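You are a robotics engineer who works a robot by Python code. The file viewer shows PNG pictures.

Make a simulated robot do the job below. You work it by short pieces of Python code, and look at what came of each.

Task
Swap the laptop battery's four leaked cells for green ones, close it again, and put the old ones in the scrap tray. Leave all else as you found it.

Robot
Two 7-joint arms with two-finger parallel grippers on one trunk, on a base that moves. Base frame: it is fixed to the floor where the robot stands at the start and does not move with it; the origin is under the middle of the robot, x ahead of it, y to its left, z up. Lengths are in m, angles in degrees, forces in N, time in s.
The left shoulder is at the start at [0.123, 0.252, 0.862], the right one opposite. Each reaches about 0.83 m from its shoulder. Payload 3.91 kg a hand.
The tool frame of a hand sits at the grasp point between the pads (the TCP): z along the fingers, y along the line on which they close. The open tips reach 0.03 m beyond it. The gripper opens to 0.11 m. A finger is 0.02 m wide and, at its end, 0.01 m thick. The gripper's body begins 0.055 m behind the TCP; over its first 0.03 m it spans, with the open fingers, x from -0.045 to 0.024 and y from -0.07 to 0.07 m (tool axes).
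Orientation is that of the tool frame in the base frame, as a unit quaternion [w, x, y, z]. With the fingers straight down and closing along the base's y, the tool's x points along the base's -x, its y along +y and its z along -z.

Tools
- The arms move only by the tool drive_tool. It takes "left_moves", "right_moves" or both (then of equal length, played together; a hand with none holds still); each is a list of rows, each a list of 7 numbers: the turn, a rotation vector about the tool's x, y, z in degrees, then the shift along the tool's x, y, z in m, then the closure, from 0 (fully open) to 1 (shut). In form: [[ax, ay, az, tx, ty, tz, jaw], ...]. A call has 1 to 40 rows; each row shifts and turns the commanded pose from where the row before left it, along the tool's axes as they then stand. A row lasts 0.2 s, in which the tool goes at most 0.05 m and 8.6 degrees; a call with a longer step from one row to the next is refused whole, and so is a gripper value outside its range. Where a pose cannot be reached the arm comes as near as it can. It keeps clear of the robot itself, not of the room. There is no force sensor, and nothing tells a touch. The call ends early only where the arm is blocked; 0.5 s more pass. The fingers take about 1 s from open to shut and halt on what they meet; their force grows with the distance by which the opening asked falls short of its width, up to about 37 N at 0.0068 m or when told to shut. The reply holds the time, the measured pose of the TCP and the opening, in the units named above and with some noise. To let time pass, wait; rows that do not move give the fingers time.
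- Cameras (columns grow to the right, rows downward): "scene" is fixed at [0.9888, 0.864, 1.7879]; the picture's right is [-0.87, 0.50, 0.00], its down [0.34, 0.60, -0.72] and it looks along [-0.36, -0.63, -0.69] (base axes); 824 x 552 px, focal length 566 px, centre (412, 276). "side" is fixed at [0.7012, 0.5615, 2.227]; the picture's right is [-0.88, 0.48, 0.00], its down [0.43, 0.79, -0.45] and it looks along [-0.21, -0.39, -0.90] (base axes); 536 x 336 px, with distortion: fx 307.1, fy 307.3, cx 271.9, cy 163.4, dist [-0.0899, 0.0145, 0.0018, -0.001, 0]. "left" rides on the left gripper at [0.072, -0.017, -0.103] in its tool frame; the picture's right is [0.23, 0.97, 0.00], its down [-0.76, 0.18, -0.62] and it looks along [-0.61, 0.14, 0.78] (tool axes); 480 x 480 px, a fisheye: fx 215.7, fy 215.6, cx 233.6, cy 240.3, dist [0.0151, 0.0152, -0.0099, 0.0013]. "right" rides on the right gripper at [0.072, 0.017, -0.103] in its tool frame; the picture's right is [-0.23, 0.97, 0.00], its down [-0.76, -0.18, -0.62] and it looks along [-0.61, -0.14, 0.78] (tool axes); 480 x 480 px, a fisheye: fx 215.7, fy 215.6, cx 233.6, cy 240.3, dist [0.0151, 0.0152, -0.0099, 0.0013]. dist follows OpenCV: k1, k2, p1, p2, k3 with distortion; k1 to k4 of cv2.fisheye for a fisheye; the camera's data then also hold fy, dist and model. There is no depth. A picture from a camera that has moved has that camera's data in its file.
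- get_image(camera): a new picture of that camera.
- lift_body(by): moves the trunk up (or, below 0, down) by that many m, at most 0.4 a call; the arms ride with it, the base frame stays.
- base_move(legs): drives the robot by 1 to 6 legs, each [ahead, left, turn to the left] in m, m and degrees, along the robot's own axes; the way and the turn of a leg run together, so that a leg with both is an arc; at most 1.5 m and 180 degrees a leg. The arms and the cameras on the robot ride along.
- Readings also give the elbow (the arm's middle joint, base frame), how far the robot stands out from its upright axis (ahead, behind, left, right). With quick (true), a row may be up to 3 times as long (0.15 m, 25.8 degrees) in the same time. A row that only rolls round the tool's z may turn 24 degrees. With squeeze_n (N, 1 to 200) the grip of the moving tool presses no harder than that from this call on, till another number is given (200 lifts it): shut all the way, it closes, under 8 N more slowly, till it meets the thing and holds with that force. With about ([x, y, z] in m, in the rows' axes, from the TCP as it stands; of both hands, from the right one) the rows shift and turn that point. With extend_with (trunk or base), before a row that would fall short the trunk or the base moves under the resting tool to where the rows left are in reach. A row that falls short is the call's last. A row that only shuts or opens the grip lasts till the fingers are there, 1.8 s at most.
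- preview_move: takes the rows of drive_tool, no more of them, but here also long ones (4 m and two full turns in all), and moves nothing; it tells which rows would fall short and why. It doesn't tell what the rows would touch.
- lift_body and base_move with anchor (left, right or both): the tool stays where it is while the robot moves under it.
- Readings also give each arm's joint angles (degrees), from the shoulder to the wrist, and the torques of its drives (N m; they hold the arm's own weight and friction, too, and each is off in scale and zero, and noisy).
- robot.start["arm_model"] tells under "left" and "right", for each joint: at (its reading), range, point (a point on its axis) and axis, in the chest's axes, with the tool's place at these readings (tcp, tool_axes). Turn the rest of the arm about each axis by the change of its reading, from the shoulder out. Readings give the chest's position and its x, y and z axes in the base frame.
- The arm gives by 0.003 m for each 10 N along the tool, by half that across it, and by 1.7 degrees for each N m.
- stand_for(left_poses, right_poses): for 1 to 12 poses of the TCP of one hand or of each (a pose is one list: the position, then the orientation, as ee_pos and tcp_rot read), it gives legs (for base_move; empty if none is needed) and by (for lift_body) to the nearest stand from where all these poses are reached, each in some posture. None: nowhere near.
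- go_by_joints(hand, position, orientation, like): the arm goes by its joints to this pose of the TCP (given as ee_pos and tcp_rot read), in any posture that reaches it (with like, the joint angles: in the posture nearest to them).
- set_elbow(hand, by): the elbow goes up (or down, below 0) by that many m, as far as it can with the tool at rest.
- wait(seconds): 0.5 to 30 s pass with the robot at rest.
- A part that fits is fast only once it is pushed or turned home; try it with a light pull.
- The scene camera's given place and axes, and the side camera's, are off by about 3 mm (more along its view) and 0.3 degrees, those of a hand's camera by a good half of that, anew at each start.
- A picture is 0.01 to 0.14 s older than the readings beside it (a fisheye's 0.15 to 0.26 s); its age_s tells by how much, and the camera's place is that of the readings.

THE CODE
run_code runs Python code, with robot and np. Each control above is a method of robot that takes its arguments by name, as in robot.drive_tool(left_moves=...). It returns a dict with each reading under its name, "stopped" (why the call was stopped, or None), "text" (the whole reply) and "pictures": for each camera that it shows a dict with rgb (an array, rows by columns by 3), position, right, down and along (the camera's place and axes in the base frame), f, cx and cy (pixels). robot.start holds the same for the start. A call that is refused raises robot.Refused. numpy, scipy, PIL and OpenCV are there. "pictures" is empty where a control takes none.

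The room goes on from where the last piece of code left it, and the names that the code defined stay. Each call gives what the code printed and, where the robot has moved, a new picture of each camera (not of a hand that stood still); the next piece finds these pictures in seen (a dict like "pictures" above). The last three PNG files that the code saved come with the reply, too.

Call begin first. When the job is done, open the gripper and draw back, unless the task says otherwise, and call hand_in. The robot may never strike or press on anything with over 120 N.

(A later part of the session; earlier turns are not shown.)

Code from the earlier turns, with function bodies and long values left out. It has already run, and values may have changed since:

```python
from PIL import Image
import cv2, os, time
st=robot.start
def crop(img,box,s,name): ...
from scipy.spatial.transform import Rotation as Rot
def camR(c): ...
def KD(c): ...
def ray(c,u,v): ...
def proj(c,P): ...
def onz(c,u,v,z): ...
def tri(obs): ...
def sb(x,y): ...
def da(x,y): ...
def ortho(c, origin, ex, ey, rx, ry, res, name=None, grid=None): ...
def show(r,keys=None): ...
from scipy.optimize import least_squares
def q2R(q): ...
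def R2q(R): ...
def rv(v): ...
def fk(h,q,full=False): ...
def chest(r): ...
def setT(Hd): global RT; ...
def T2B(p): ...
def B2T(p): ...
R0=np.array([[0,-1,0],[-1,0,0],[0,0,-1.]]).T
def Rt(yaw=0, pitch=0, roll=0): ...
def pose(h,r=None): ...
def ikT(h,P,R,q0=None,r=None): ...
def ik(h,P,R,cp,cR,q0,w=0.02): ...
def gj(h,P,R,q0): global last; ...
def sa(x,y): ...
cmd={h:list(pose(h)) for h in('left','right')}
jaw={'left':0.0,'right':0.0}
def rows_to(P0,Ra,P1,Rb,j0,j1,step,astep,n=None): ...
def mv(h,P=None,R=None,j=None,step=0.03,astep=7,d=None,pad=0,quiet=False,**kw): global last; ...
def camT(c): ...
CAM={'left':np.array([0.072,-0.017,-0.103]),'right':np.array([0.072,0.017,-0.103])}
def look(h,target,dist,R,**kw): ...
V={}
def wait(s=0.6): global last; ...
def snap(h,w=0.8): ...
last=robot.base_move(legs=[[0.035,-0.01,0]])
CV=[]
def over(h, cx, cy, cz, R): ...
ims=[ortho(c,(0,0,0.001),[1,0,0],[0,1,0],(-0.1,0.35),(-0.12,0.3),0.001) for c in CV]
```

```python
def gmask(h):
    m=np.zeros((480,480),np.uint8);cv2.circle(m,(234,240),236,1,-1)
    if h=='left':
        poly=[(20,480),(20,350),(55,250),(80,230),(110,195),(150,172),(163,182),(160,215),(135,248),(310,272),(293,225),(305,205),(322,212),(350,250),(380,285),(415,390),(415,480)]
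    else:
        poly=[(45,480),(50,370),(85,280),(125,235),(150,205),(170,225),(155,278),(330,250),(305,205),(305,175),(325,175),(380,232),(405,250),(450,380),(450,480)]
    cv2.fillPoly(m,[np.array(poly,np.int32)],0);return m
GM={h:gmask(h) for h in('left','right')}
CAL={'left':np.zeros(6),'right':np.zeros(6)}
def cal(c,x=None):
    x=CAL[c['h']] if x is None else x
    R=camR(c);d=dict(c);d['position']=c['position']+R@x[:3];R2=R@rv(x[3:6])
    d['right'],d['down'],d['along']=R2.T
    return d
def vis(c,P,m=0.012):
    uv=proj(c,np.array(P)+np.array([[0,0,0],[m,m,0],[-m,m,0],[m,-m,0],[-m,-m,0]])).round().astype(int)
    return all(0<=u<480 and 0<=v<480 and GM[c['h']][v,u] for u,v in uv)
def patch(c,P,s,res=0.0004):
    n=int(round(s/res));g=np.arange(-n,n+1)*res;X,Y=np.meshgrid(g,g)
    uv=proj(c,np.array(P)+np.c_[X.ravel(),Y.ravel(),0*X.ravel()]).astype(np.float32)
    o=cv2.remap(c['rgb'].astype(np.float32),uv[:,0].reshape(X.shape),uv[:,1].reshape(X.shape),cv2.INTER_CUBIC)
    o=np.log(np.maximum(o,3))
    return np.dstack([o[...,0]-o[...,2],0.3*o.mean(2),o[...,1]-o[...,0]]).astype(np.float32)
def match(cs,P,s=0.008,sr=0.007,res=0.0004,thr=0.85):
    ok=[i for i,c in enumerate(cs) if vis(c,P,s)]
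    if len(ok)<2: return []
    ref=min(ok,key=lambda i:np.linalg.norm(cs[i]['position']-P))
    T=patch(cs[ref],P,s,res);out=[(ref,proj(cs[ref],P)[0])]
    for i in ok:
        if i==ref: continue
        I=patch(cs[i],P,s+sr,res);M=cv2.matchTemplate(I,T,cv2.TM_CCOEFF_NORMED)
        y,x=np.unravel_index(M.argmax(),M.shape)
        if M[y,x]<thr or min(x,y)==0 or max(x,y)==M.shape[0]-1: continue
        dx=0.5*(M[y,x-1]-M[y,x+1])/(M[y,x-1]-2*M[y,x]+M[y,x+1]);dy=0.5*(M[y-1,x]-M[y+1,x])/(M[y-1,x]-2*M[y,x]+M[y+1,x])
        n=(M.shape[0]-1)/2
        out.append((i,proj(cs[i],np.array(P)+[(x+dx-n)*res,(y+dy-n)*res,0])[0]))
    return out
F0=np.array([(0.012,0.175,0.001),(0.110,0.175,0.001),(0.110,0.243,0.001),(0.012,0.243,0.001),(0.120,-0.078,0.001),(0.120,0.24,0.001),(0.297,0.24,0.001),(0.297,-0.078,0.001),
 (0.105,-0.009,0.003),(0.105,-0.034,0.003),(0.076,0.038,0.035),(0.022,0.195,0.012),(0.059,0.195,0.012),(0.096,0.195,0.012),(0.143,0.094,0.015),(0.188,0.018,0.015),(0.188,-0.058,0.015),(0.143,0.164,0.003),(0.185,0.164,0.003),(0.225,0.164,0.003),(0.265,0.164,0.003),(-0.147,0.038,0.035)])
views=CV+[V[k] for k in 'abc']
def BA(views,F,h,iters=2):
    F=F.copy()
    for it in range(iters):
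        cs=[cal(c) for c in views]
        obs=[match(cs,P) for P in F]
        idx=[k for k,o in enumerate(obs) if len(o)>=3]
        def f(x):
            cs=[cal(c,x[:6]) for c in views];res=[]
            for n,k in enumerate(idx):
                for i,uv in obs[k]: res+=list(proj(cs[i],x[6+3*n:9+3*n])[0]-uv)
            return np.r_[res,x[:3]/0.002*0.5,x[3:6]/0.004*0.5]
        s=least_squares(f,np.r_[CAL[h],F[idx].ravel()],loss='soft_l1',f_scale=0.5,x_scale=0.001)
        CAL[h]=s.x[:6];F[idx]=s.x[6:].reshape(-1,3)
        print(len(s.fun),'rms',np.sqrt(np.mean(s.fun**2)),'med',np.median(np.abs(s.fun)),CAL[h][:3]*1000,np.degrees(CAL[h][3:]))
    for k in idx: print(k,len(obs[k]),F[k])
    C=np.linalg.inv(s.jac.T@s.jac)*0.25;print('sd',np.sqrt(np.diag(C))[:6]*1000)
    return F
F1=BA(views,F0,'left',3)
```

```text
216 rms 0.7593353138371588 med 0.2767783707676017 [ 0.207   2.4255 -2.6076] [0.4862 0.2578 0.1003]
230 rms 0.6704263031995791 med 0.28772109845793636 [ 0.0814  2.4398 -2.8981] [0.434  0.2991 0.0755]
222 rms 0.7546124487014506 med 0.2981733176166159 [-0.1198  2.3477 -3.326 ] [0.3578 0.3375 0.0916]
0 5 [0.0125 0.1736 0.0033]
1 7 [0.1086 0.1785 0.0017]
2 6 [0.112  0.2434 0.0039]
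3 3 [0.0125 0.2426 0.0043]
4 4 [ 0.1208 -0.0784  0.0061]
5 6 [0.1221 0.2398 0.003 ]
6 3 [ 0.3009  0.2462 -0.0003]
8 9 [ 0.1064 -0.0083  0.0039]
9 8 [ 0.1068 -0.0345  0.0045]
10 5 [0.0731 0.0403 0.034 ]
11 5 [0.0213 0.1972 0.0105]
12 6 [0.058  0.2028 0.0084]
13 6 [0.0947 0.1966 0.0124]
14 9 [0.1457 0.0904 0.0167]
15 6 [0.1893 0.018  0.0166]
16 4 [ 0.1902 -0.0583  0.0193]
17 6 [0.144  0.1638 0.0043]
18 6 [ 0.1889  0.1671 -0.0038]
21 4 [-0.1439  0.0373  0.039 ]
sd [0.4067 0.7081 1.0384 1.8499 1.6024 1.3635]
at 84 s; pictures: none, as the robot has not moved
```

```python
from scipy.ndimage import gaussian_filter1d, map_coordinates
def samp(c,P):
    sh=P.shape[:-1];uv=proj(c,P.reshape(-1,3))
    im=c['rgb'].astype(np.float32)
    return np.stack([map_coordinates(im[...,k],[uv[:,1],uv[:,0]],order=1) for k in range(3)],-1).reshape(*sh,3)
def edge_pts(c,A,B,mode,sgn,sr=0.004,seg=0.012,thr=3):
    A=np.array(A,float);B=np.array(B,float);L=np.linalg.norm(B-A);t=(B-A)/L;n=np.array([-t[1],t[0],0]);out=[]
    ns=max(1,int(L/seg));g=np.arange(-sr-0.002,sr+0.002,0.0001)
    for k in range(ns):
        M=A+t*L*(k+.5)/ns
        if not vis(c,M,0.007): continue
        P=M+np.linspace(-.5,.5,12)[:,None,None]*t*L/ns+g[None,:,None]*n
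        I=samp(c,P).mean(0)
        s={'br':I[:,2]-I[:,0],'l':I.mean(1),'g':I[:,1]-I[:,0]}[mode]*sgn
        d=gaussian_filter1d(s,6,order=1)*10
        i=20+d[20:-20].argmax()
        if i<=20 or i>=len(g)-21 or d[i]<thr: continue
        off=g[i]+0.0001*0.5*(d[i-1]-d[i+1])/(d[i-1]-2*d[i]+d[i+1])
        out.append(proj(c,M+n*off)[0])
    return out
# lines run so that the blue thing is on the left (+n)
LN=[[(0.1215,0.23,0.002),(0.1215,-0.07,0.002)],[(0.13,-0.078,0.002),(0.29,-0.078,0.002)],[(0.29,0.243,0.002),(0.13,0.243,0.002)],
[(0.016,0.176,0.002),(0.106,0.176,0.002)],[(0.111,0.18,0.002),(0.111,0.24,0.002)],[(0.106,0.244,0.002),(0.016,0.244,0.002)],[(0.2975,-0.07,0.002),(0.2975,0.23,0.002)]]
def lineBA(views,LN,h,iters=2,extra=None):
    LN=np.array(LN,float)
    for it in range(iters):
        cs=[cal(c) for c in views]
        obs=[[ (i,np.array(e)) for i,c in enumerate(cs) for e in [edge_pts(c,A,B,'br',1)] if len(e)] for A,B in LN]
        loc=[[ (i,np.array([camR(cs[i]).T@ray(cs[i],*u) for u in e])) for i,e in o] for o in obs]
        def lines(x):
            out=[]
            for k,(A,B) in enumerate(LN):
                t=(B-A)/np.linalg.norm(B-A);n=np.array([-t[1],t[0],0]);a,b=x[7+2*k:9+2*k]
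                A2=A+n*a;B2=B+n*b;A2[2]=B2[2]=x[6];out.append([A2,B2])
            return np.array(out)
        def f(x,per=False):
            cs=[cal(c,x[:6]) for c in views];res=[];pv={}
            for (A,B),o in zip(lines(x),loc):
                for i,dl in o:
                    N=np.cross(A-cs[i]['position'],B-A);N/=np.linalg.norm(N)
                    e=dl@camR(cs[i]).T@N*215;res+=list(e);pv.setdefault(i,[]).append(round(float(np.median(e)),2))
            if per: return pv
            return np.r_[res,x[:3]/0.002*0.5,x[3:6]/0.004*0.5]
        s=least_squares(f,np.r_[CAL[h],LN[0,0,2],np.zeros(2*len(LN))],loss='soft_l1',f_scale=0.3,x_scale=0.001)
        CAL[h]=s.x[:6];pv=f(s.x,True);LN=lines(s.x)
        print(len(s.fun),'rms',np.sqrt(np.mean(s.fun**2)),'med',np.median(np.abs(s.fun)),CAL[h][:3]*1000,np.degrees(CAL[h][3:]),s.x[6])
    print(pv);print((LN*1000).round(1).reshape(-1,6))
    C=np.linalg.inv(s.jac.T@s.jac)*0.1;print('sd',np.sqrt(np.diag(C))[:7]*1000)
    return LN
LN1=lineBA(views,LN,'left',3)
```

```text
470 rms 0.29247449587772556 med 0.16149648224580448 [-0.2401  2.3089 -2.6321] [0.4569 0.2742 0.159 ] 0.0015492244761011202
495 rms 0.3149601874094436 med 0.1856891088491584 [-0.0977  0.5858 -0.5262] [0.4381 0.2159 0.1952] -0.0008196713339018897
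494 rms 0.31430995594131245 med 0.1844512420828801 [-0.1005  0.5306 -0.3919] [0.4485 0.2142 0.2007] -0.0009837621295116267
{0: [-0.32, 0.22, 0.4, 0.17], 1: [-0.22, 0.12, -0.57, 0.16, 0.26], 2: [0.51, 0.0, -0.27, -0.67, -0.74], 3: [0.18, 0.62, -0.05, 0.38, -0.22, -0.14], 4: [0.03, -0.05, 0.07, 0.08, 0.2], 5: [-0.01, -0.48, 0.11, -0.04, 0.05, -0.12, -0.06], 6: [-0.05, -0.51, -0.08, -0.21, 0.09, 0.12, 0.34], 7: [0.55, 0.03, -0.49], 8: [-0.14, -0.52, 0.39, -0.13], 10: [-0.31, 0.01, 0.22, 0.83, 0.18]}
[[119.4 230.   -1.  118.3 -70.   -1. ]
 [130.  -82.3  -1.  290.  -82.5  -1. ]
 [290.  242.   -1.  130.  242.7  -1. ]
 [ 16.  175.2  -1.  106.  174.9  -1. ]
 [109.6 180.   -1.  109.7 240.   -1. ]
 [106.  246.2  -1.   16.  246.7  -1. ]
 [295.5 -70.   -1.  298.3 230.   -1. ]]
sd [0.1539 0.3827 0.5161 0.7115 0.715  0.7157 0.6646]
at 84 s; pictures: none, as the robot has not moved
```

```python
mv('left',[0.0,0.14,0.14],Rt(0))
FV=[]
for j in (0,0.5,0.8,1.0):
    mv('left',j=j);FV.append(snap('left'));print(last['left_finger_gap'])
def toolcam(c):
    # camera in the tool frame (calibrated)
    d=cal(c);h=c['h'];p,R_=pose(h,c['r']);d=dict(d);d['position']=R_.T@(d['position']-p)
    for k in('right','down','along'): d[k]=R_.T@d[k]
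    return d
def zoom(c,box,s,pts=None,name=None,gain=1.0,lines=None):
    x0,y0,x1,y1=box
    im=np.array(Image.fromarray(np.clip(c['rgb']*gain,0,255).astype(np.uint8)).crop(box).resize((int((x1-x0)*s),int((y1-y0)*s)),Image.BICUBIC))
    if pts is not None:
        for u,v in proj(c,pts): cv2.circle(im,(int(round((u-x0+.5)*s-.5)),int(round((v-y0+.5)*s-.5))),2,(255,0,255),-1)
    if lines is not None:
        for A,B in lines:
            uv=proj(c,np.linspace(A,B,20));cv2.polylines(im,[np.round(((uv-[x0,y0]+.5)*s-.5)*16).astype(np.int32)],False,(255,255,0),1,cv2.LINE_AA,4)
    if name: Image.fromarray(im).save(name)
    return im
ims=[]
for c in FV:
    t=toolcam(c);g=c['r']['left_finger_gap']/2
    pts=[(x,s*(g+dy),z) for x in(-0.01,0.01) for s in(-1,1) for dy,z in((0,0.03),(0.01,0.03),(0,0))]
    ims.append(zoom(t,(100,160,360,280),5,pts,gain=1.5))
print(t['position'],t['along'])
Image.fromarray(np.vstack(ims[:2])).save('a.png');Image.fromarray(np.vstack(ims[2:])).save('b.png')
```

```text
left at [0.0049 0.1383 0.14  ] err mm [ 4.9 -1.7 -0. ] rot [-0.26  0.01 -0.35] gap 0.11 q [ 121   24 -100   80   96  -83   53]
left at [0.0047 0.138  0.1399] err mm [ 4.7 -2.  -0.1] rot [-0.2   0.16 -0.35] gap 0.11 q [ 121   24 -100   80   96  -83   53]
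0.11
left at [0.0046 0.1381 0.14  ] err mm [ 4.6 -1.9 -0. ] rot [-0.3   0.11 -0.35] gap 0.0552 q [ 121   24 -100   80   96  -83   53]
0.0552
left at [0.0046 0.1381 0.14  ] err mm [ 4.6 -1.9 -0. ] rot [-0.3   0.11 -0.35] gap 0.022 q [ 121   24 -100   80   96  -83   53]
0.022
left at [0.0046 0.1381 0.14  ] err mm [ 4.6 -1.9 -0. ] rot [-0.3   0.11 -0.35] gap 0.0 q [ 121   24 -100   80   96  -83   53]
0.0
[ 0.0724 -0.015  -0.1034] [-0.5997  0.144   0.7871]
at 92 s; pictures: scene, left, side, a.png, b.png
```

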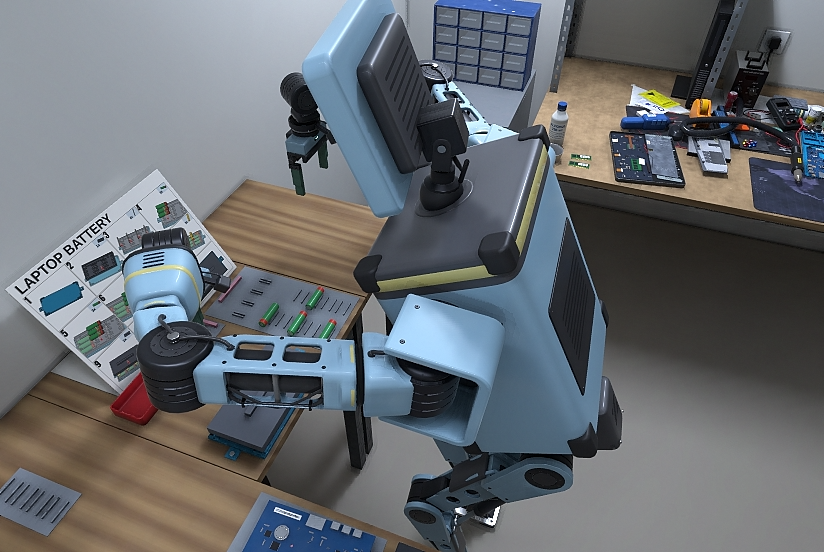

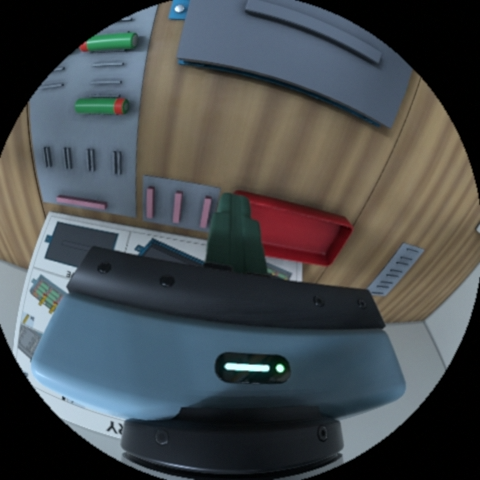

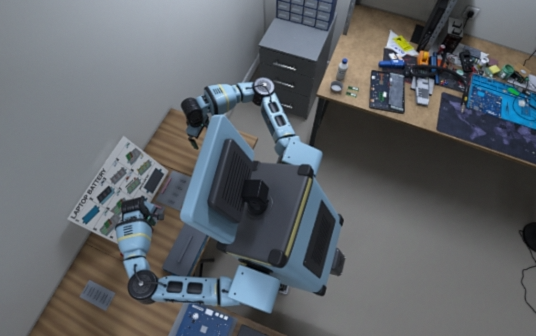

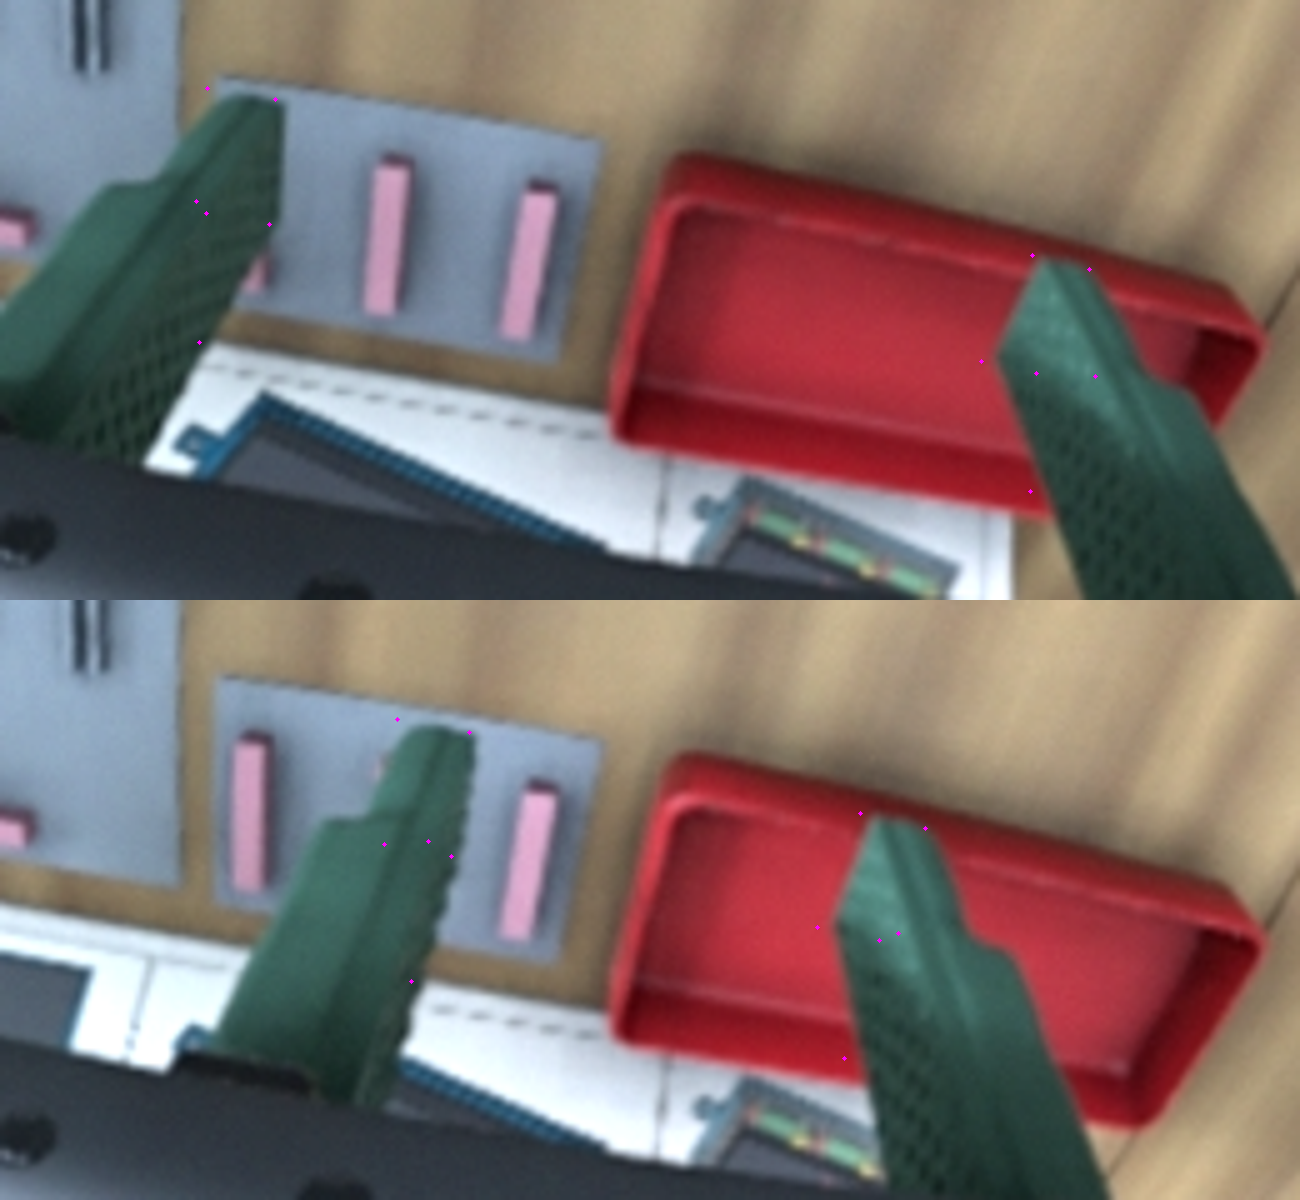

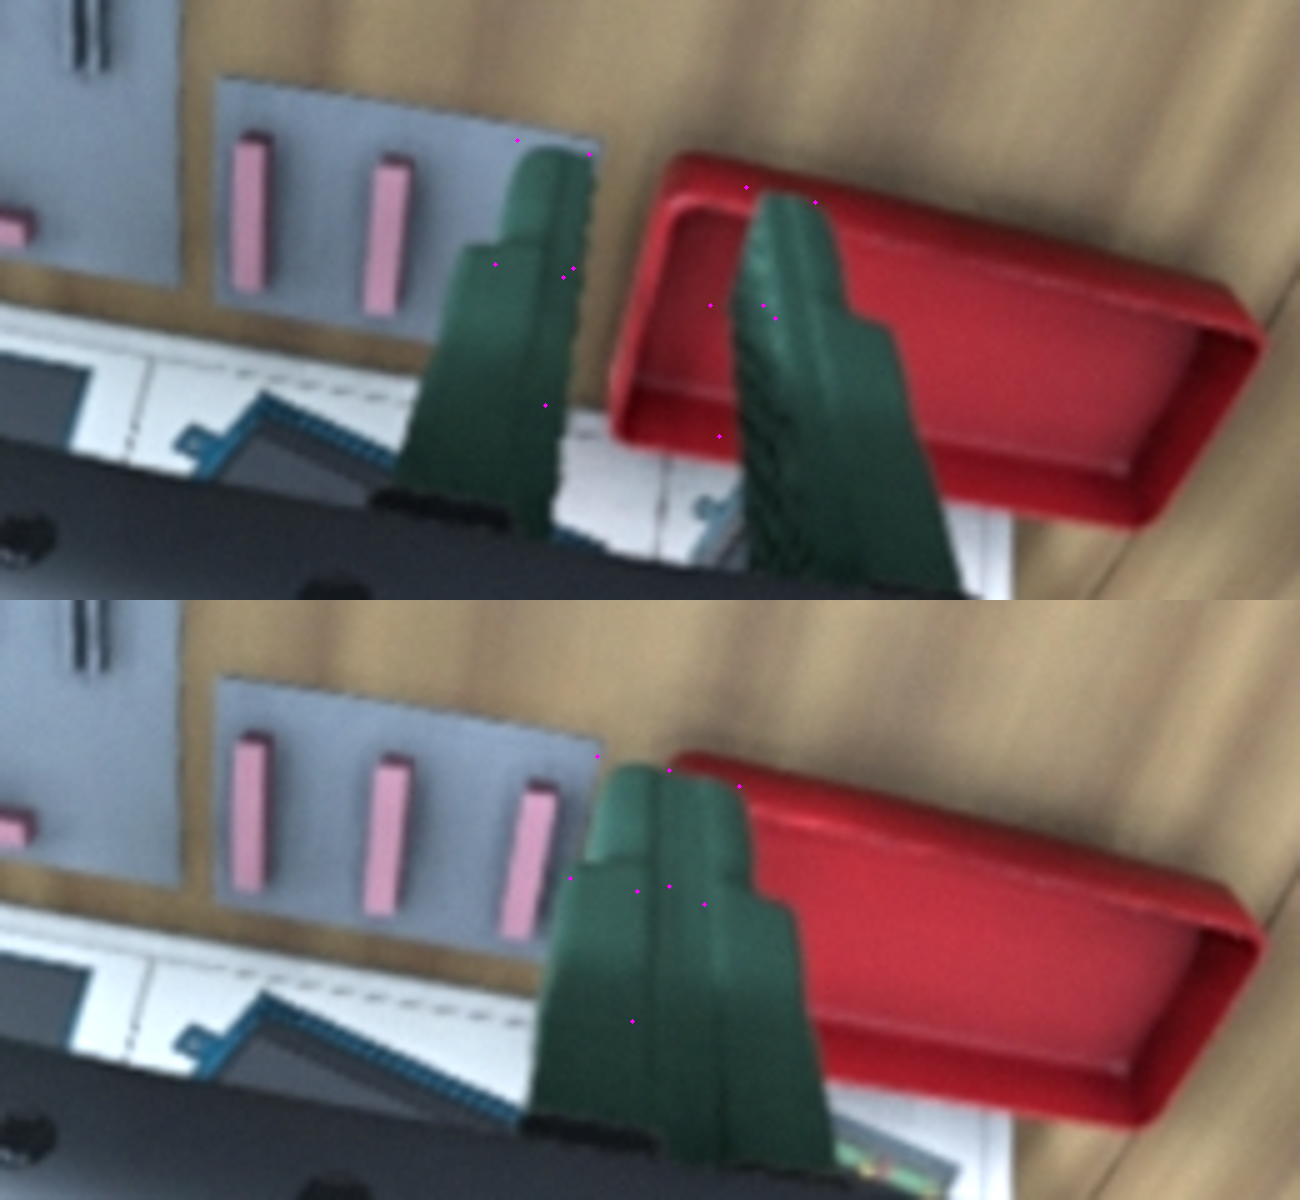

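```python
for c in views+FV:
    p,R_=pose('left',c['r']);Pc,Rc=c['cmd']
    print((R_.T@(c['position']-p)*1000).round(1),(R_.T@camR(c)).T.round(3).ravel(),'read-cmd',((p-Pc)*1000).round(1))
for k,r_ in (('start',st),):
  for h in('left','right'):
    c=r_['pictures'][h];R_=q2R(r_[h+'_tcp_rot']);print(h,R_.T@(c['position']-r_[h+'_ee_pos']),(R_.T@camR(c)).T.ravel())
print(last['text'])
```

```text
[  73.4  -16.4 -102.5] [ 0.227  0.974  0.    -0.762  0.178 -0.623 -0.606  0.141  0.783] read-cmd [1.7 0.4 0.3]
[  73.3  -16.3 -104.4] [ 0.227  0.974  0.001 -0.762  0.179 -0.622 -0.606  0.14   0.783] read-cmd [-0.3  0.4 -0.7]
[  71.8  -16.3 -103. ] [ 0.228  0.974 -0.002 -0.762  0.177 -0.624 -0.607  0.143  0.782] read-cmd [ 2.  -1.8 -0.8]
[  73.8  -18.7 -103.9] [ 0.227  0.974  0.001 -0.762  0.178 -0.623 -0.607  0.14   0.782] read-cmd [ 2.8  0.4 -1.9]
[  73.7  -17.8 -102.6] [ 0.228  0.974 -0.002 -0.761  0.177 -0.624 -0.607  0.144  0.781] read-cmd [ 1.3 -0.7 -1.1]
[  73.2  -16.6 -103.3] [ 0.228  0.974 -0.002 -0.762  0.177 -0.623 -0.607  0.143  0.782] read-cmd [ 1.4 -2.7 -0.7]
[  72.6  -17.  -104.5] [ 0.228  0.974 -0.    -0.761  0.179 -0.623 -0.607  0.143  0.782] read-cmd [ 0.5  0.6 -1.9]
[  73.5  -16.2 -102.8] [ 0.226  0.974 -0.004 -0.761  0.174 -0.625 -0.608  0.145  0.781] read-cmd [ 0.7 -0.  -0.6]
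[  72.   -15.8 -102.8] [ 0.226  0.974  0.004 -0.761  0.179 -0.624 -0.608  0.138  0.782] read-cmd [ 0.6  0.2 -0.6]
[  71.7  -15.1 -104.4] [ 0.226  0.974  0.    -0.761  0.177 -0.624 -0.608  0.141  0.782] read-cmd [ 0.1  0.3 -1.2]
[  71.9  -18.1 -104.5] [ 0.228  0.974  0.001 -0.763  0.179 -0.622 -0.606  0.141  0.783] read-cmd [-0.2 -0.3  0.2]
[  72.6  -15.  -102.7] [ 0.229  0.974  0.001 -0.762  0.179 -0.623 -0.607  0.142  0.782] read-cmd [ 4.6 -1.9 -0. ]
[  72.6  -15.  -102.7] [ 0.229  0.973  0.001 -0.762  0.179 -0.623 -0.607  0.142  0.782] read-cmd [ 4.6 -1.9 -0. ]
[  72.6  -15.  -102.7] [ 0.229  0.973  0.001 -0.762  0.179 -0.623 -0.607  0.142  0.782] read-cmd [ 4.6 -1.9 -0. ]
[  72.6  -15.  -102.7] [ 0.229  0.973  0.001 -0.762  0.179 -0.623 -0.607  0.142  0.782] read-cmd [ 4.6 -1.9 -0. ]
left [ 0.0715 -0.0161 -0.1029] [ 0.2303  0.9731 -0.0014 -0.7616  0.1794 -0.6227 -0.6057  0.1444  0.7824]
right [ 0.0736  0.018  -0.1047] [-0.2298  0.9731 -0.0016 -0.7598 -0.1804 -0.6245 -0.608  -0.1423  0.781 ]
time: 92.1
left_ee_pos: [0.9858, -0.0083, 0.94]
left_tcp_rot: [-0.002, 0.423, 0.906, 0.002]
left_finger_gap: 0.0
left_joint angles: [121.3, 24.0, -100.1, 80.4, 96.1, -83.1, 53.1]
left_joint torques: [13.11, 0.08, 5.36, -0.67, 0.03, 0.0, 0.11]
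left_elbow: [1.0271, 0.2955, 1.1652]
right_ee_pos: [0.627, -0.2413, 1.0474]
right_tcp_rot: [0.0, 0.42, 0.908, -0.002]
right_finger_gap: 0.1098
right_joint angles: [130.0, 53.6, -92.0, 101.1, 99.6, -97.4, 50.0]
right_joint torques: [15.6, -1.86, 7.54, -0.82, 0.02, 0.01, -0.04]
right_elbow: [0.3238, -0.2141, 1.1935]
trunk travel left (down, up): [-0.405, 0.109]
robot x, y, heading: [0.5068, 0.3289, -47.5]
stands out: [0.626, 0.289, 0.433, 0.571]
chest position: [0.5363, 0.2992, 1.1505]
chest axes: [[0.6054, -0.6614, -0.4429], [0.7376, 0.6752, 0.0], [0.299, -0.3267, 0.8966]]
at 92 s; pictures: none, as the robot has not moved
```

```python
CAMN={'left':np.array([0.0723,-0.0169,-0.1033]),'right':np.array([0.0723,0.0169,-0.1033])}
M=np.mean([pose('left',c['r'])[1].T@camR(c) for c in views+FV[:1]],0);print(M.T)
def ortho3(M):
    U,_,Vt=np.linalg.svd(M);return U@Vt
RC={'left':ortho3(M)};Sm=np.diag([1,-1,1.]);RC['right']=Sm@RC['left']@np.diag([-1,1,1.]);print(RC['right'].T)
def cpose(c):
    h=c['h'];R_=ortho3(camR(c))@RC[h].T
    return c['position']-R_@CAMN[h],R_
def toolcam(c):
    d=dict(cal(c));p,R_=cpose(c);d['position']=R_.T@(d['position']-p)
    for k in('right','down','along'): d[k]=R_.T@d[k]
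    return d
def rerr(Ra,Rb): return np.degrees(Rot.from_matrix(Ra@Rb.T).as_rotvec()).round(2)
mv('left',j=0.5,quiet=True)
TV=[]
for d in [(0,0,0),(0.003,0,0),(0.003,0,0),(-0.003,0,0),(0,0.003,0),(0,-0.003,0),(0,0,-0.003),(0,0,0.003),(0.0005,0,0),(0.0005,0,0),(-0.001,0,0),(0,-0.03,0)]:
    mv('left',d=d,quiet=True);c=snap('left',0.5);TV.append(c);p,R_=cpose(c)
    print(d,'cam-cmd',((p-cmd['left'][0])*1000).round(1),rerr(R_,cmd['left'][1]),'read-cmd',((pose('left')[0]-cmd['left'][0])*1000).round(1))
```

```text
[[ 0.2274  0.9738 -0.0001]
 [-0.7616  0.1777 -0.6232]
 [-0.6069  0.1418  0.7821]]
[[-0.2274  0.9738  0.0001]
 [-0.7616 -0.1777 -0.6232]
 [-0.6069 -0.1418  0.7821]]
(0, 0, 0) cam-cmd [ 2.7 -2.2 -0.6] [-0.31  0.06 -0.28] read-cmd [ 4.6 -1.9 -0. ]
(0.003, 0, 0) cam-cmd [ 2.1 -2.1 -0.1] [-0.28  0.13 -0.29] read-cmd [ 3.2 -1.9 -1.3]
(0.003, 0, 0) cam-cmd [ 1.7 -0.9  1.4] [-0.26  0.09 -0.34] read-cmd [ 0.8 -0.2  1.3]
(-0.003, 0, 0) cam-cmd [ 2.2 -3.1  1.2] [-0.27  0.02 -0.22] read-cmd [ 1.8 -3.   0.5]
(0, 0.003, 0) cam-cmd [-0.  -1.7  0.9] [-0.23  0.01 -0.32] read-cmd [ 2.  -0.5 -0.2]
(0, -0.003, 0) cam-cmd [-0.3 -1.1  1. ] [-0.23 -0.06 -0.3 ] read-cmd [1.4 0.3 0.6]
(0, 0, -0.003) cam-cmd [-0.7 -1.2 -0.1] [-0.22  0.13 -0.33] read-cmd [-0.1 -1.4 -0.5]
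(0, 0, 0.003) cam-cmd [-0.6 -0.6 -0.4] [-0.23  0.1  -0.29] read-cmd [ 0.4 -1.  -1.6]
(0.0005, 0, 0) cam-cmd [ 0.2 -0.5 -0.3] [-0.21  0.05 -0.33] read-cmd [ 1.2 -0.1 -0. ]
(0.0005, 0, 0) cam-cmd [-0.3 -0.5 -0.1] [-0.21  0.05 -0.34] read-cmd [ 0.8 -0.1 -0. ]
(-0.001, 0, 0) cam-cmd [-0.2 -0.4  0.3] [-0.14  0.06 -0.19] read-cmd [1.4 0.3 0.2]
(0, -0.03, 0) cam-cmd [ 0.4 -2.3 -0.6] [-0.23 -0.03 -0.21] read-cmd [ 2.1 -1.5 -1. ]
at 105 s; pictures: scene, left, side
```

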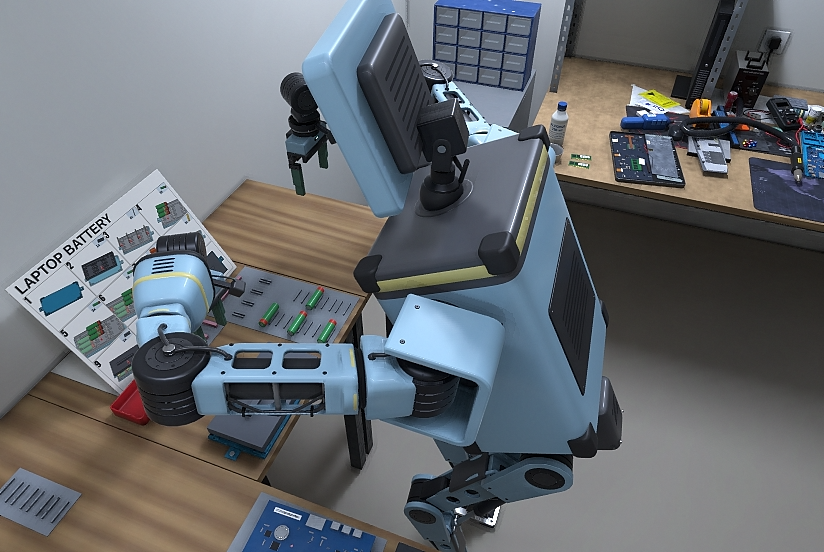

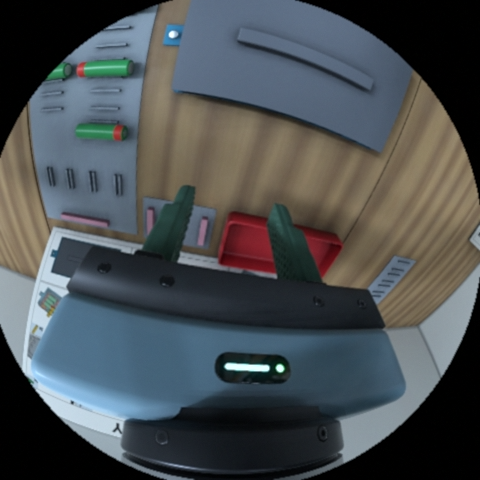

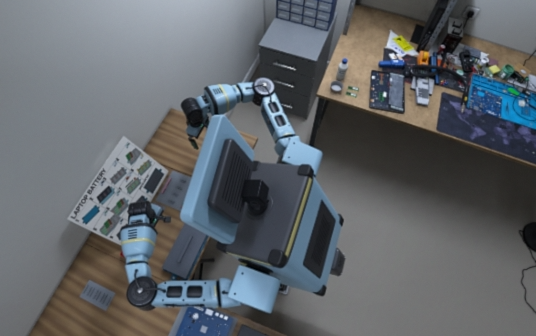

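```python
def shift(c0,c1,P,s=0.015,sr=0.005,res=0.0003):
    T=patch(c0,P,s,res);I=patch(c1,P,s+sr,res);M=cv2.matchTemplate(I,T,cv2.TM_CCOEFF_NORMED)
    y,x=np.unravel_index(M.argmax(),M.shape);n=(M.shape[0]-1)/2
    if min(x,y)==0 or max(x,y)==M.shape[0]-1: return np.array([np.nan,np.nan])
    dx=0.5*(M[y,x-1]-M[y,x+1])/(M[y,x-1]-2*M[y,x]+M[y,x+1]);dy=0.5*(M[y-1,x]-M[y+1,x])/(M[y-1,x]-2*M[y,x]+M[y+1,x])
    return np.array([x+dx-n,y+dy-n])*res*1000
c0=cal(TV[0])
for c in TV:
    p,R_=cpose(c)
    print('cam-cmd',((p-c['cmd'][0])*1000).round(1),[shift(c0,cal(c),P).round(2) for P in [(0.07,0.037,0.035),(-0.143,0.037,0.035),(0.14,0.09,0.015),(0.145,0.165,0.003),(-0.33,0.2,0.0)]])
```

```text
cam-cmd [ 2.7 -2.2 -0.6] [array([-0.,  0.]), array([ 0., -0.]), array([0., 0.]), array([0., 0.]), array([0., 0.])]
cam-cmd [ 2.1 -2.1 -0.1] [array([0.42, 0.37]), array([-0.27,  0.37]), array([0.3 , 0.51]), array([0.28, 0.38]), array([-1.13,  0.9 ])]
cam-cmd [ 1.7 -0.9  1.4] [array([1.26, 0.91]), array([0.03, 0.99]), array([1.21, 1.05]), array([1.31, 1.2 ]), array([-0.79,  2.13])]
cam-cmd [ 2.2 -3.1  1.2] [array([ 1.56, -0.3 ]), array([ 0.82, -0.49]), array([1.67, 0.1 ]), array([1.61, 0.22]), array([ 0.4 , -0.24])]
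cam-cmd [-0.  -1.7  0.9] [array([-0.57,  0.55]), array([-0.8 ,  0.67]), array([-0.34,  0.36]), array([-0.21,  0.59]), array([-0.88,  0.76])]
cam-cmd [-0.3 -1.1  1. ] [array([0.43, 0.8 ]), array([-0.07,  0.84]), array([1.05, 1.06]), array([1.09, 1.5 ]), array([0.16, 0.97])]
cam-cmd [-0.7 -1.2 -0.1] [array([-0.4 ,  0.83]), array([-0.76,  0.87]), array([-0.07,  0.86]), array([0.05, 1.06]), array([-1.74,  1.73])]
cam-cmd [-0.6 -0.6 -0.4] [array([-0.  ,  1.32]), array([-0.56,  1.36]), array([0.3 , 1.49]), array([0.39, 1.76]), array([-1.45,  1.95])]
cam-cmd [ 0.2 -0.5 -0.3] [array([0.21, 0.76]), array([-0.42,  1.  ]), array([0.55, 0.82]), array([0.64, 0.99]), array([-1.02,  1.72])]
cam-cmd [-0.3 -0.5 -0.1] [array([0.19, 0.85]), array([-0.47,  1.06]), array([0.52, 0.92]), array([0.62, 0.92]), array([-1.38,  1.74])]
cam-cmd [-0.2 -0.4  0.3] [array([0.38, 1.43]), array([-0.64,  1.11]), array([0.76, 1.84]), array([0.79, 2.36]), array([-2.24,  1.7 ])]
cam-cmd [ 0.4 -2.3 -0.6] [array([ 0.85, -2.84]), array([ 0.68, -1.98]), array([0.46, 0.47]), array([0.57, 0.86]), array([0.86, 0.25])]
at 105 s; pictures: none, as the robot has not moved
```

```python
def box(x0,x1,y0,y1,z0,z1):
    L=[]
    for z in(z0,z1): L+=[[(x0,y0,z),(x1,y0,z)],[(x1,y0,z),(x1,y1,z)],[(x1,y1,z),(x0,y1,z)],[(x0,y1,z),(x0,y0,z)]]
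    for x in(x0,x1):
        for y in(y0,y1): L.append([(x,y,z0),(x,y,z1)])
    return L
def persp(c,target,fov_m,n=700,up=(0,0,1),lines=None,pts=None,gain=1.0,aspect=1.0,name=None):
    # undistorted view centred on target, fov_m wide at the target's distance
    target=np.array(target,float);a=target-c['position'];dist=np.linalg.norm(a);a/=dist
    rgt=np.cross(a,up);rgt/=np.linalg.norm(rgt);dn=np.cross(a,rgt);res=fov_m/n;m=int(n*aspect)
    X,Y=np.meshgrid((np.arange(n)-n/2)*res,(np.arange(m)-m/2)*res)
    uv=proj(c,target+X.reshape(-1,1)*rgt+Y.reshape(-1,1)*dn).astype(np.float32)
    im=cv2.remap(c['rgb'].astype(np.float32),uv[:,0].reshape(X.shape),uv[:,1].reshape(X.shape),cv2.INTER_CUBIC)
    im=np.ascontiguousarray(np.clip(im*gain,0,255).astype(np.uint8))
    pc={'position':c['position'],'right':rgt,'down':dn,'along':a,'f':dist/res,'cx':n/2,'cy':m/2}
    for A,B in (lines or []):
        uv=proj(pc,[A,B]);cv2.polylines(im,[np.round(uv*16).astype(np.int32)],False,(255,255,0),1,cv2.LINE_AA,4)
    if pts is not None:
        for u,v in proj(pc,pts): cv2.circle(im,(int(round(u)),int(round(v))),2,(255,0,255),-1)
    pc['rgb']=im
    if name: Image.fromarray(im).save(name)
    return pc
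def save(ims,name,cols=None):
    ims=[i['rgb'] if isinstance(i,dict) else i for i in ims];cols=cols or len(ims)
    while len(ims)%cols: ims.append(np.zeros_like(ims[0]))
    Image.fromarray(np.vstack([np.hstack(ims[i:i+cols]) for i in range(0,len(ims),cols)])).save(name)
lid=box(-0.1475,0.076,-0.082,0.037,0.016,0.035)+box(-0.098,0.027,-0.029,-0.017,0.035,0.0465)
save([persp(cal(c),(0.03,-0.02,0.025),0.2,lines=lid,gain=1.3) for c in (CV[7],CV[2],CV[4],CV[0])],'a.png',2)
save([persp(cal(c),(0.03,-0.02,0.025),0.2,gain=1.3) for c in (CV[7],CV[2],CV[4],CV[0])],'b.png',2)
save([ortho(cal(V[k]),(0,0,0.0465),[1,0,0],[0,1,0],(-0.16,0.09),(-0.05,0.0),0.0002,None,0.01) for k in 'abc'],'c.png',1)
```

```text
at 105 s; pictures: a.png, b.png, c.png
```

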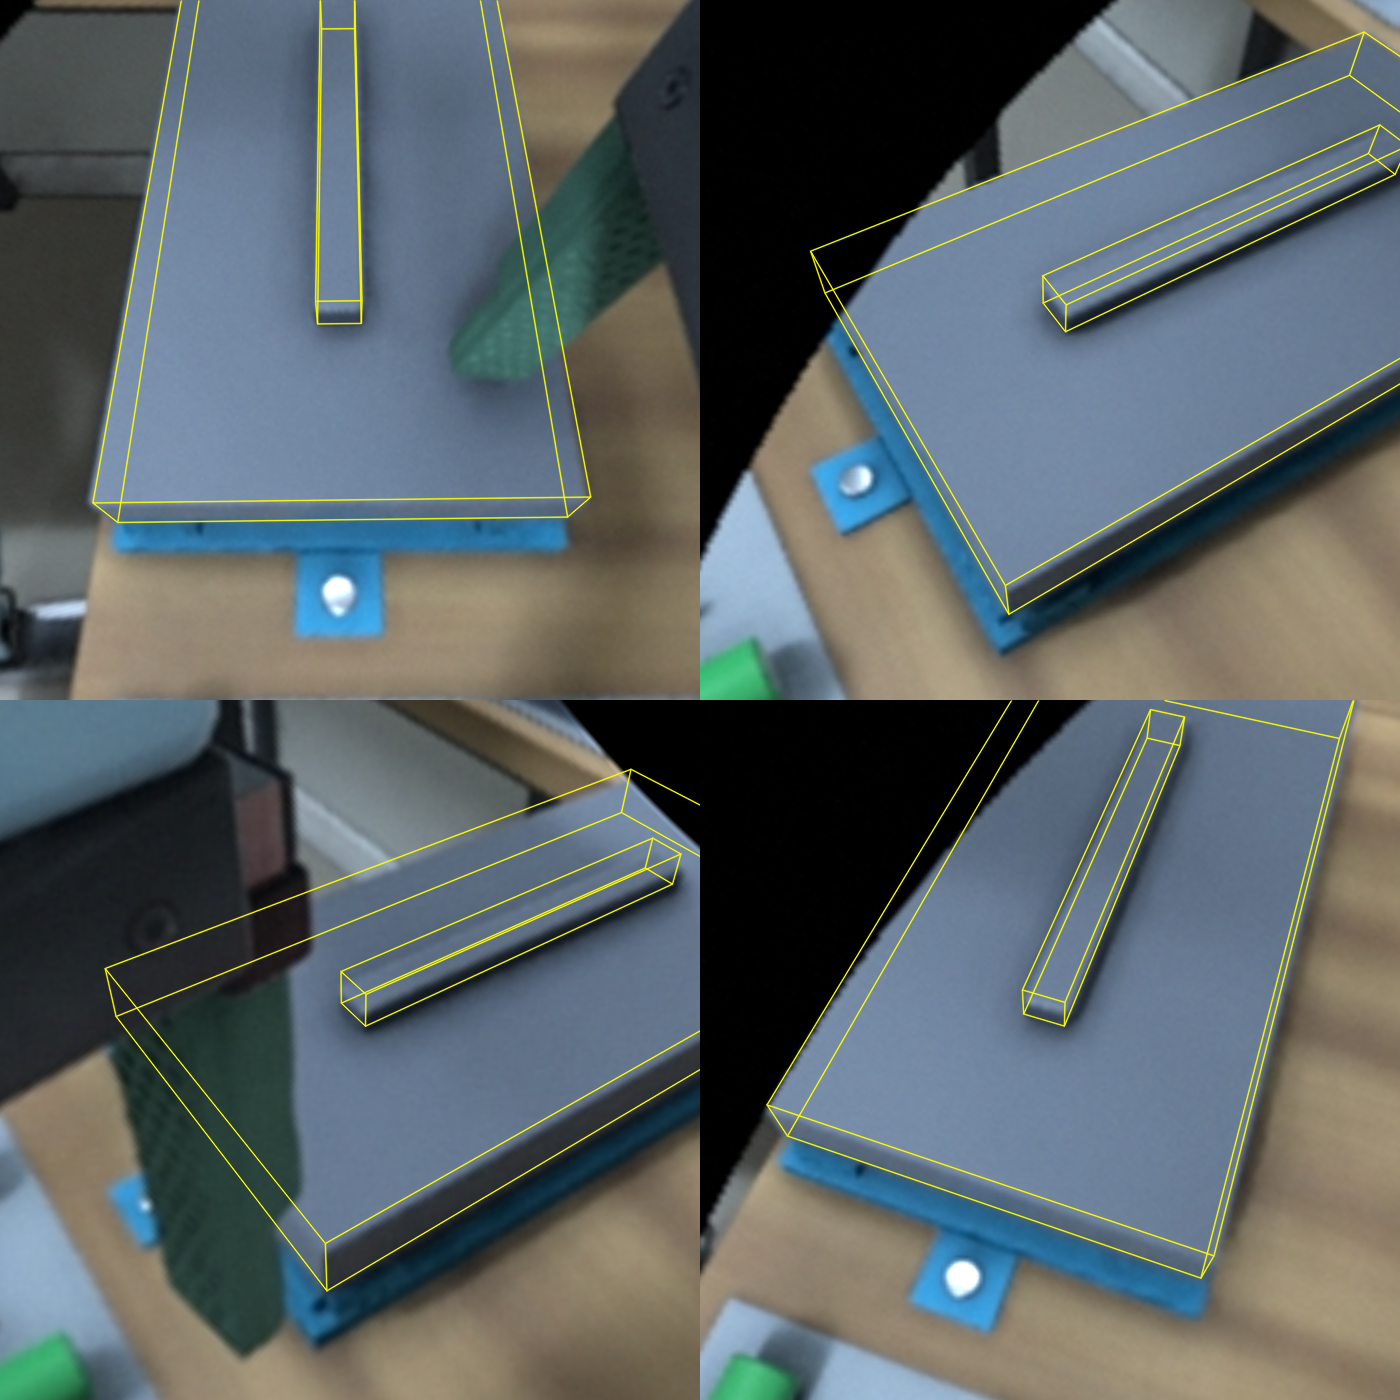

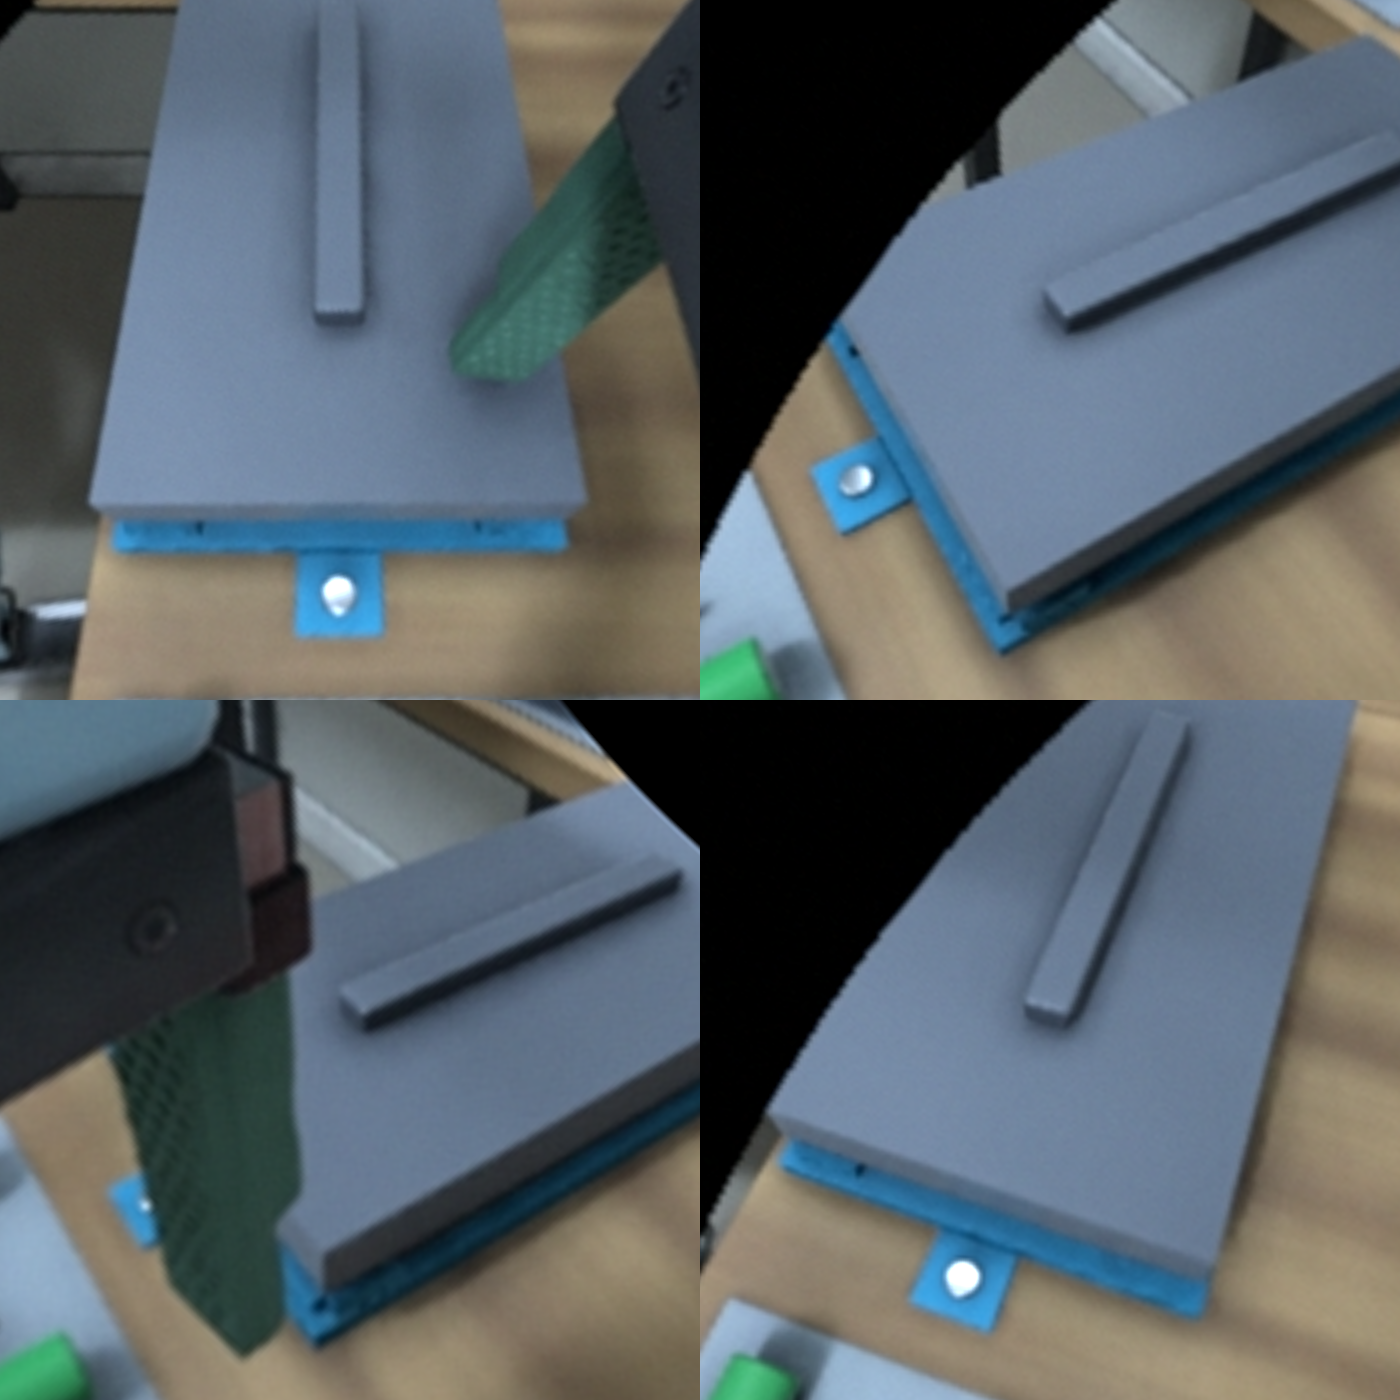

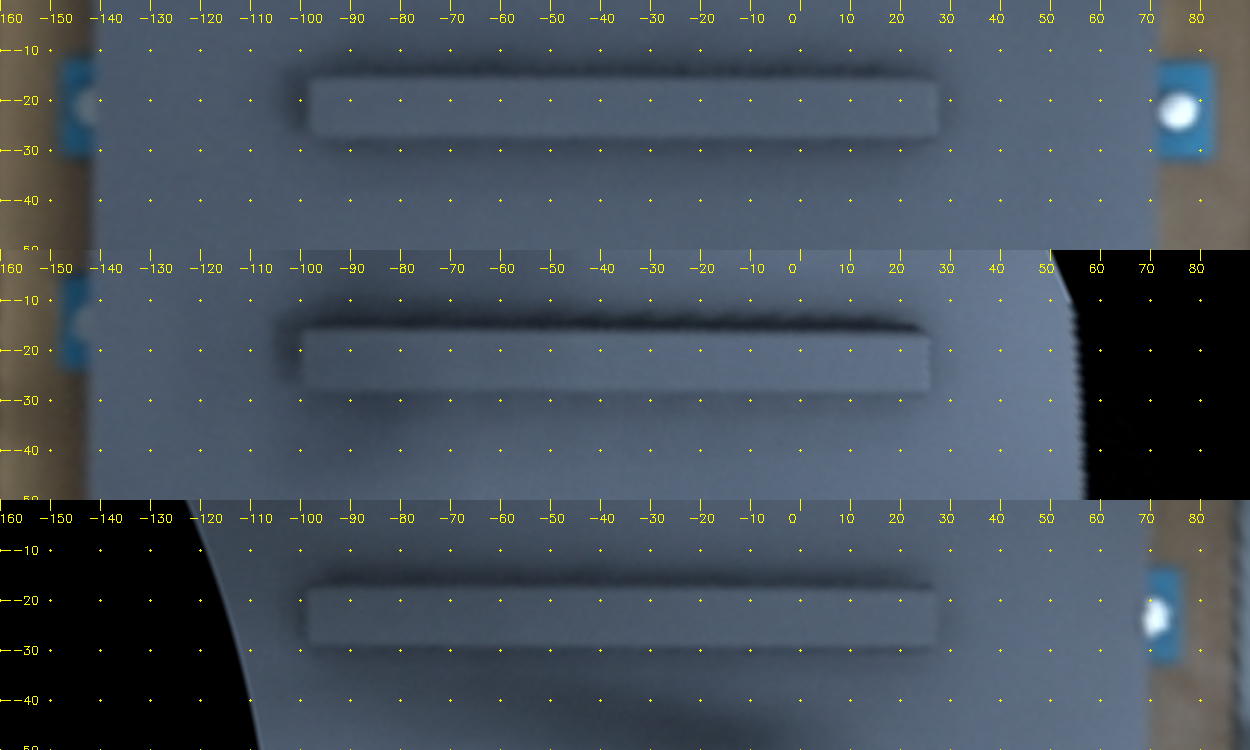

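```python
p7,p2,p4,p0=[persp(cal(c),(0.03,-0.02,0.025),0.2) for c in (CV[7],CV[2],CV[4],CV[0])]
for k,o in {'lid back right':[(p7,586,503),(p2,308,595),(p4,326,559),(p0,513,565)],
'lid front right':[(p7,90,508),(p0,67,415)],
'lid back right bottom':[(p2,309,612),(p4,327,590),(p0,503,578)],
'rib front':[(p7,315,312),(p2,345,291),(p4,341,289),(p0,325,303)],
'rib back':[(p7,361,312),(p2,367,318),(p4,363,315),(p0,366,314)],
'rib back bottom':[(p7,361,323),(p2,369,332),(p4,365,330),(p0,365,326)],
'tab back':[(p7,384,636),(p2,143,534),(p0,290,633)],
}.items(): print(k,*tri(o))
```

```text
lid back right [0.0761 0.0377 0.0298] [array([0.3, 0. ]), array([-1.2,  1.3]), array([0.5, 0.1]), array([-0.7, -1.6])]
lid front right [ 0.0734 -0.0883  0.0201] [array([-0.4,  0.6]), array([ 0.5, -0.4])]
lid back right bottom [0.076  0.0374 0.017 ] [array([-0.2,  1.8]), array([ 0. , -0.8]), array([-0.5, -0.8])]
rib front [ 0.0264 -0.029   0.0397] [array([1.3, 0.6]), array([-0.7, -0.1]), array([1.3, 0.2]), array([-1.6, -0.7])]
rib back [ 0.0268 -0.017   0.0399] [array([0.2, 0.9]), array([-0.9,  1.8]), array([ 3. , -2.9]), array([-1.4,  1.1])]
rib back bottom [ 0.0262 -0.017   0.0335] [array([-0.3,  0.2]), array([-1.7,  1.4]), array([ 2.3, -1.4]), array([-0.3,  0.2])]
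tab back [ 0.103  -0.0115 -0.0018] [array([ 0.7, -0.3]), array([-1.3,  2.3]), array([-1.2, -2.7])]
at 105 s; pictures: none, as the robot has not moved
```

```python
def Rlook(z,xhint=(0,0,-1)):
    z=np.array(z,float);z/=np.linalg.norm(z);x=np.array(xhint,float);x-=z*(x@z);x/=np.linalg.norm(x)
    return np.array([x,np.cross(z,x),z]).T
def sync(h,c=None):
    c=c or snap(h,0.5);p,R_=cpose(c);p2=pose(h,c['r'])[0]
    cmd[h]=[(p*0.6+p2*0.4),R_];return c
def prev(h,P,R):
    rows=rows_to(cmd[h][0],cmd[h][1],np.array(P),R,jaw[h],jaw[h],0.03,7)
    print(robot.preview_move(**{h+'_moves':rows[:40]})['text'])
Ro=Rlook((-0.9,0.3,-0.15));Po=over('right',0.24,-0.11,0.08,Ro);print(Po)
print(ikT('right',Po,Ro))
mv('left',[-0.0362,-0.0228,0.11],Rt(-90),j=0.7)
sync('right');prev('right',Po+[0.05,0,0.05],Ro)
```

```text
[ 0.1382 -0.0581  0.135 ]
(array([ 44.1143,  38.2068, -49.738 , 133.0165,  48.5879, -28.2944,  -7.7079]), np.float64(0.00042097920947845984), np.float64(10.983537829301895), array([ 0.5844, -0.2485,  0.0857]))
left at [-0.0342 -0.021   0.1096] err mm [ 2.   1.8 -0.4] rot [ 0.14 -0.29 -0.31] gap 0.0329 q [ 120   44 -103  122   87  -80  -14]
every row is in reach
at 109 s; pictures: scene, left, side
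```

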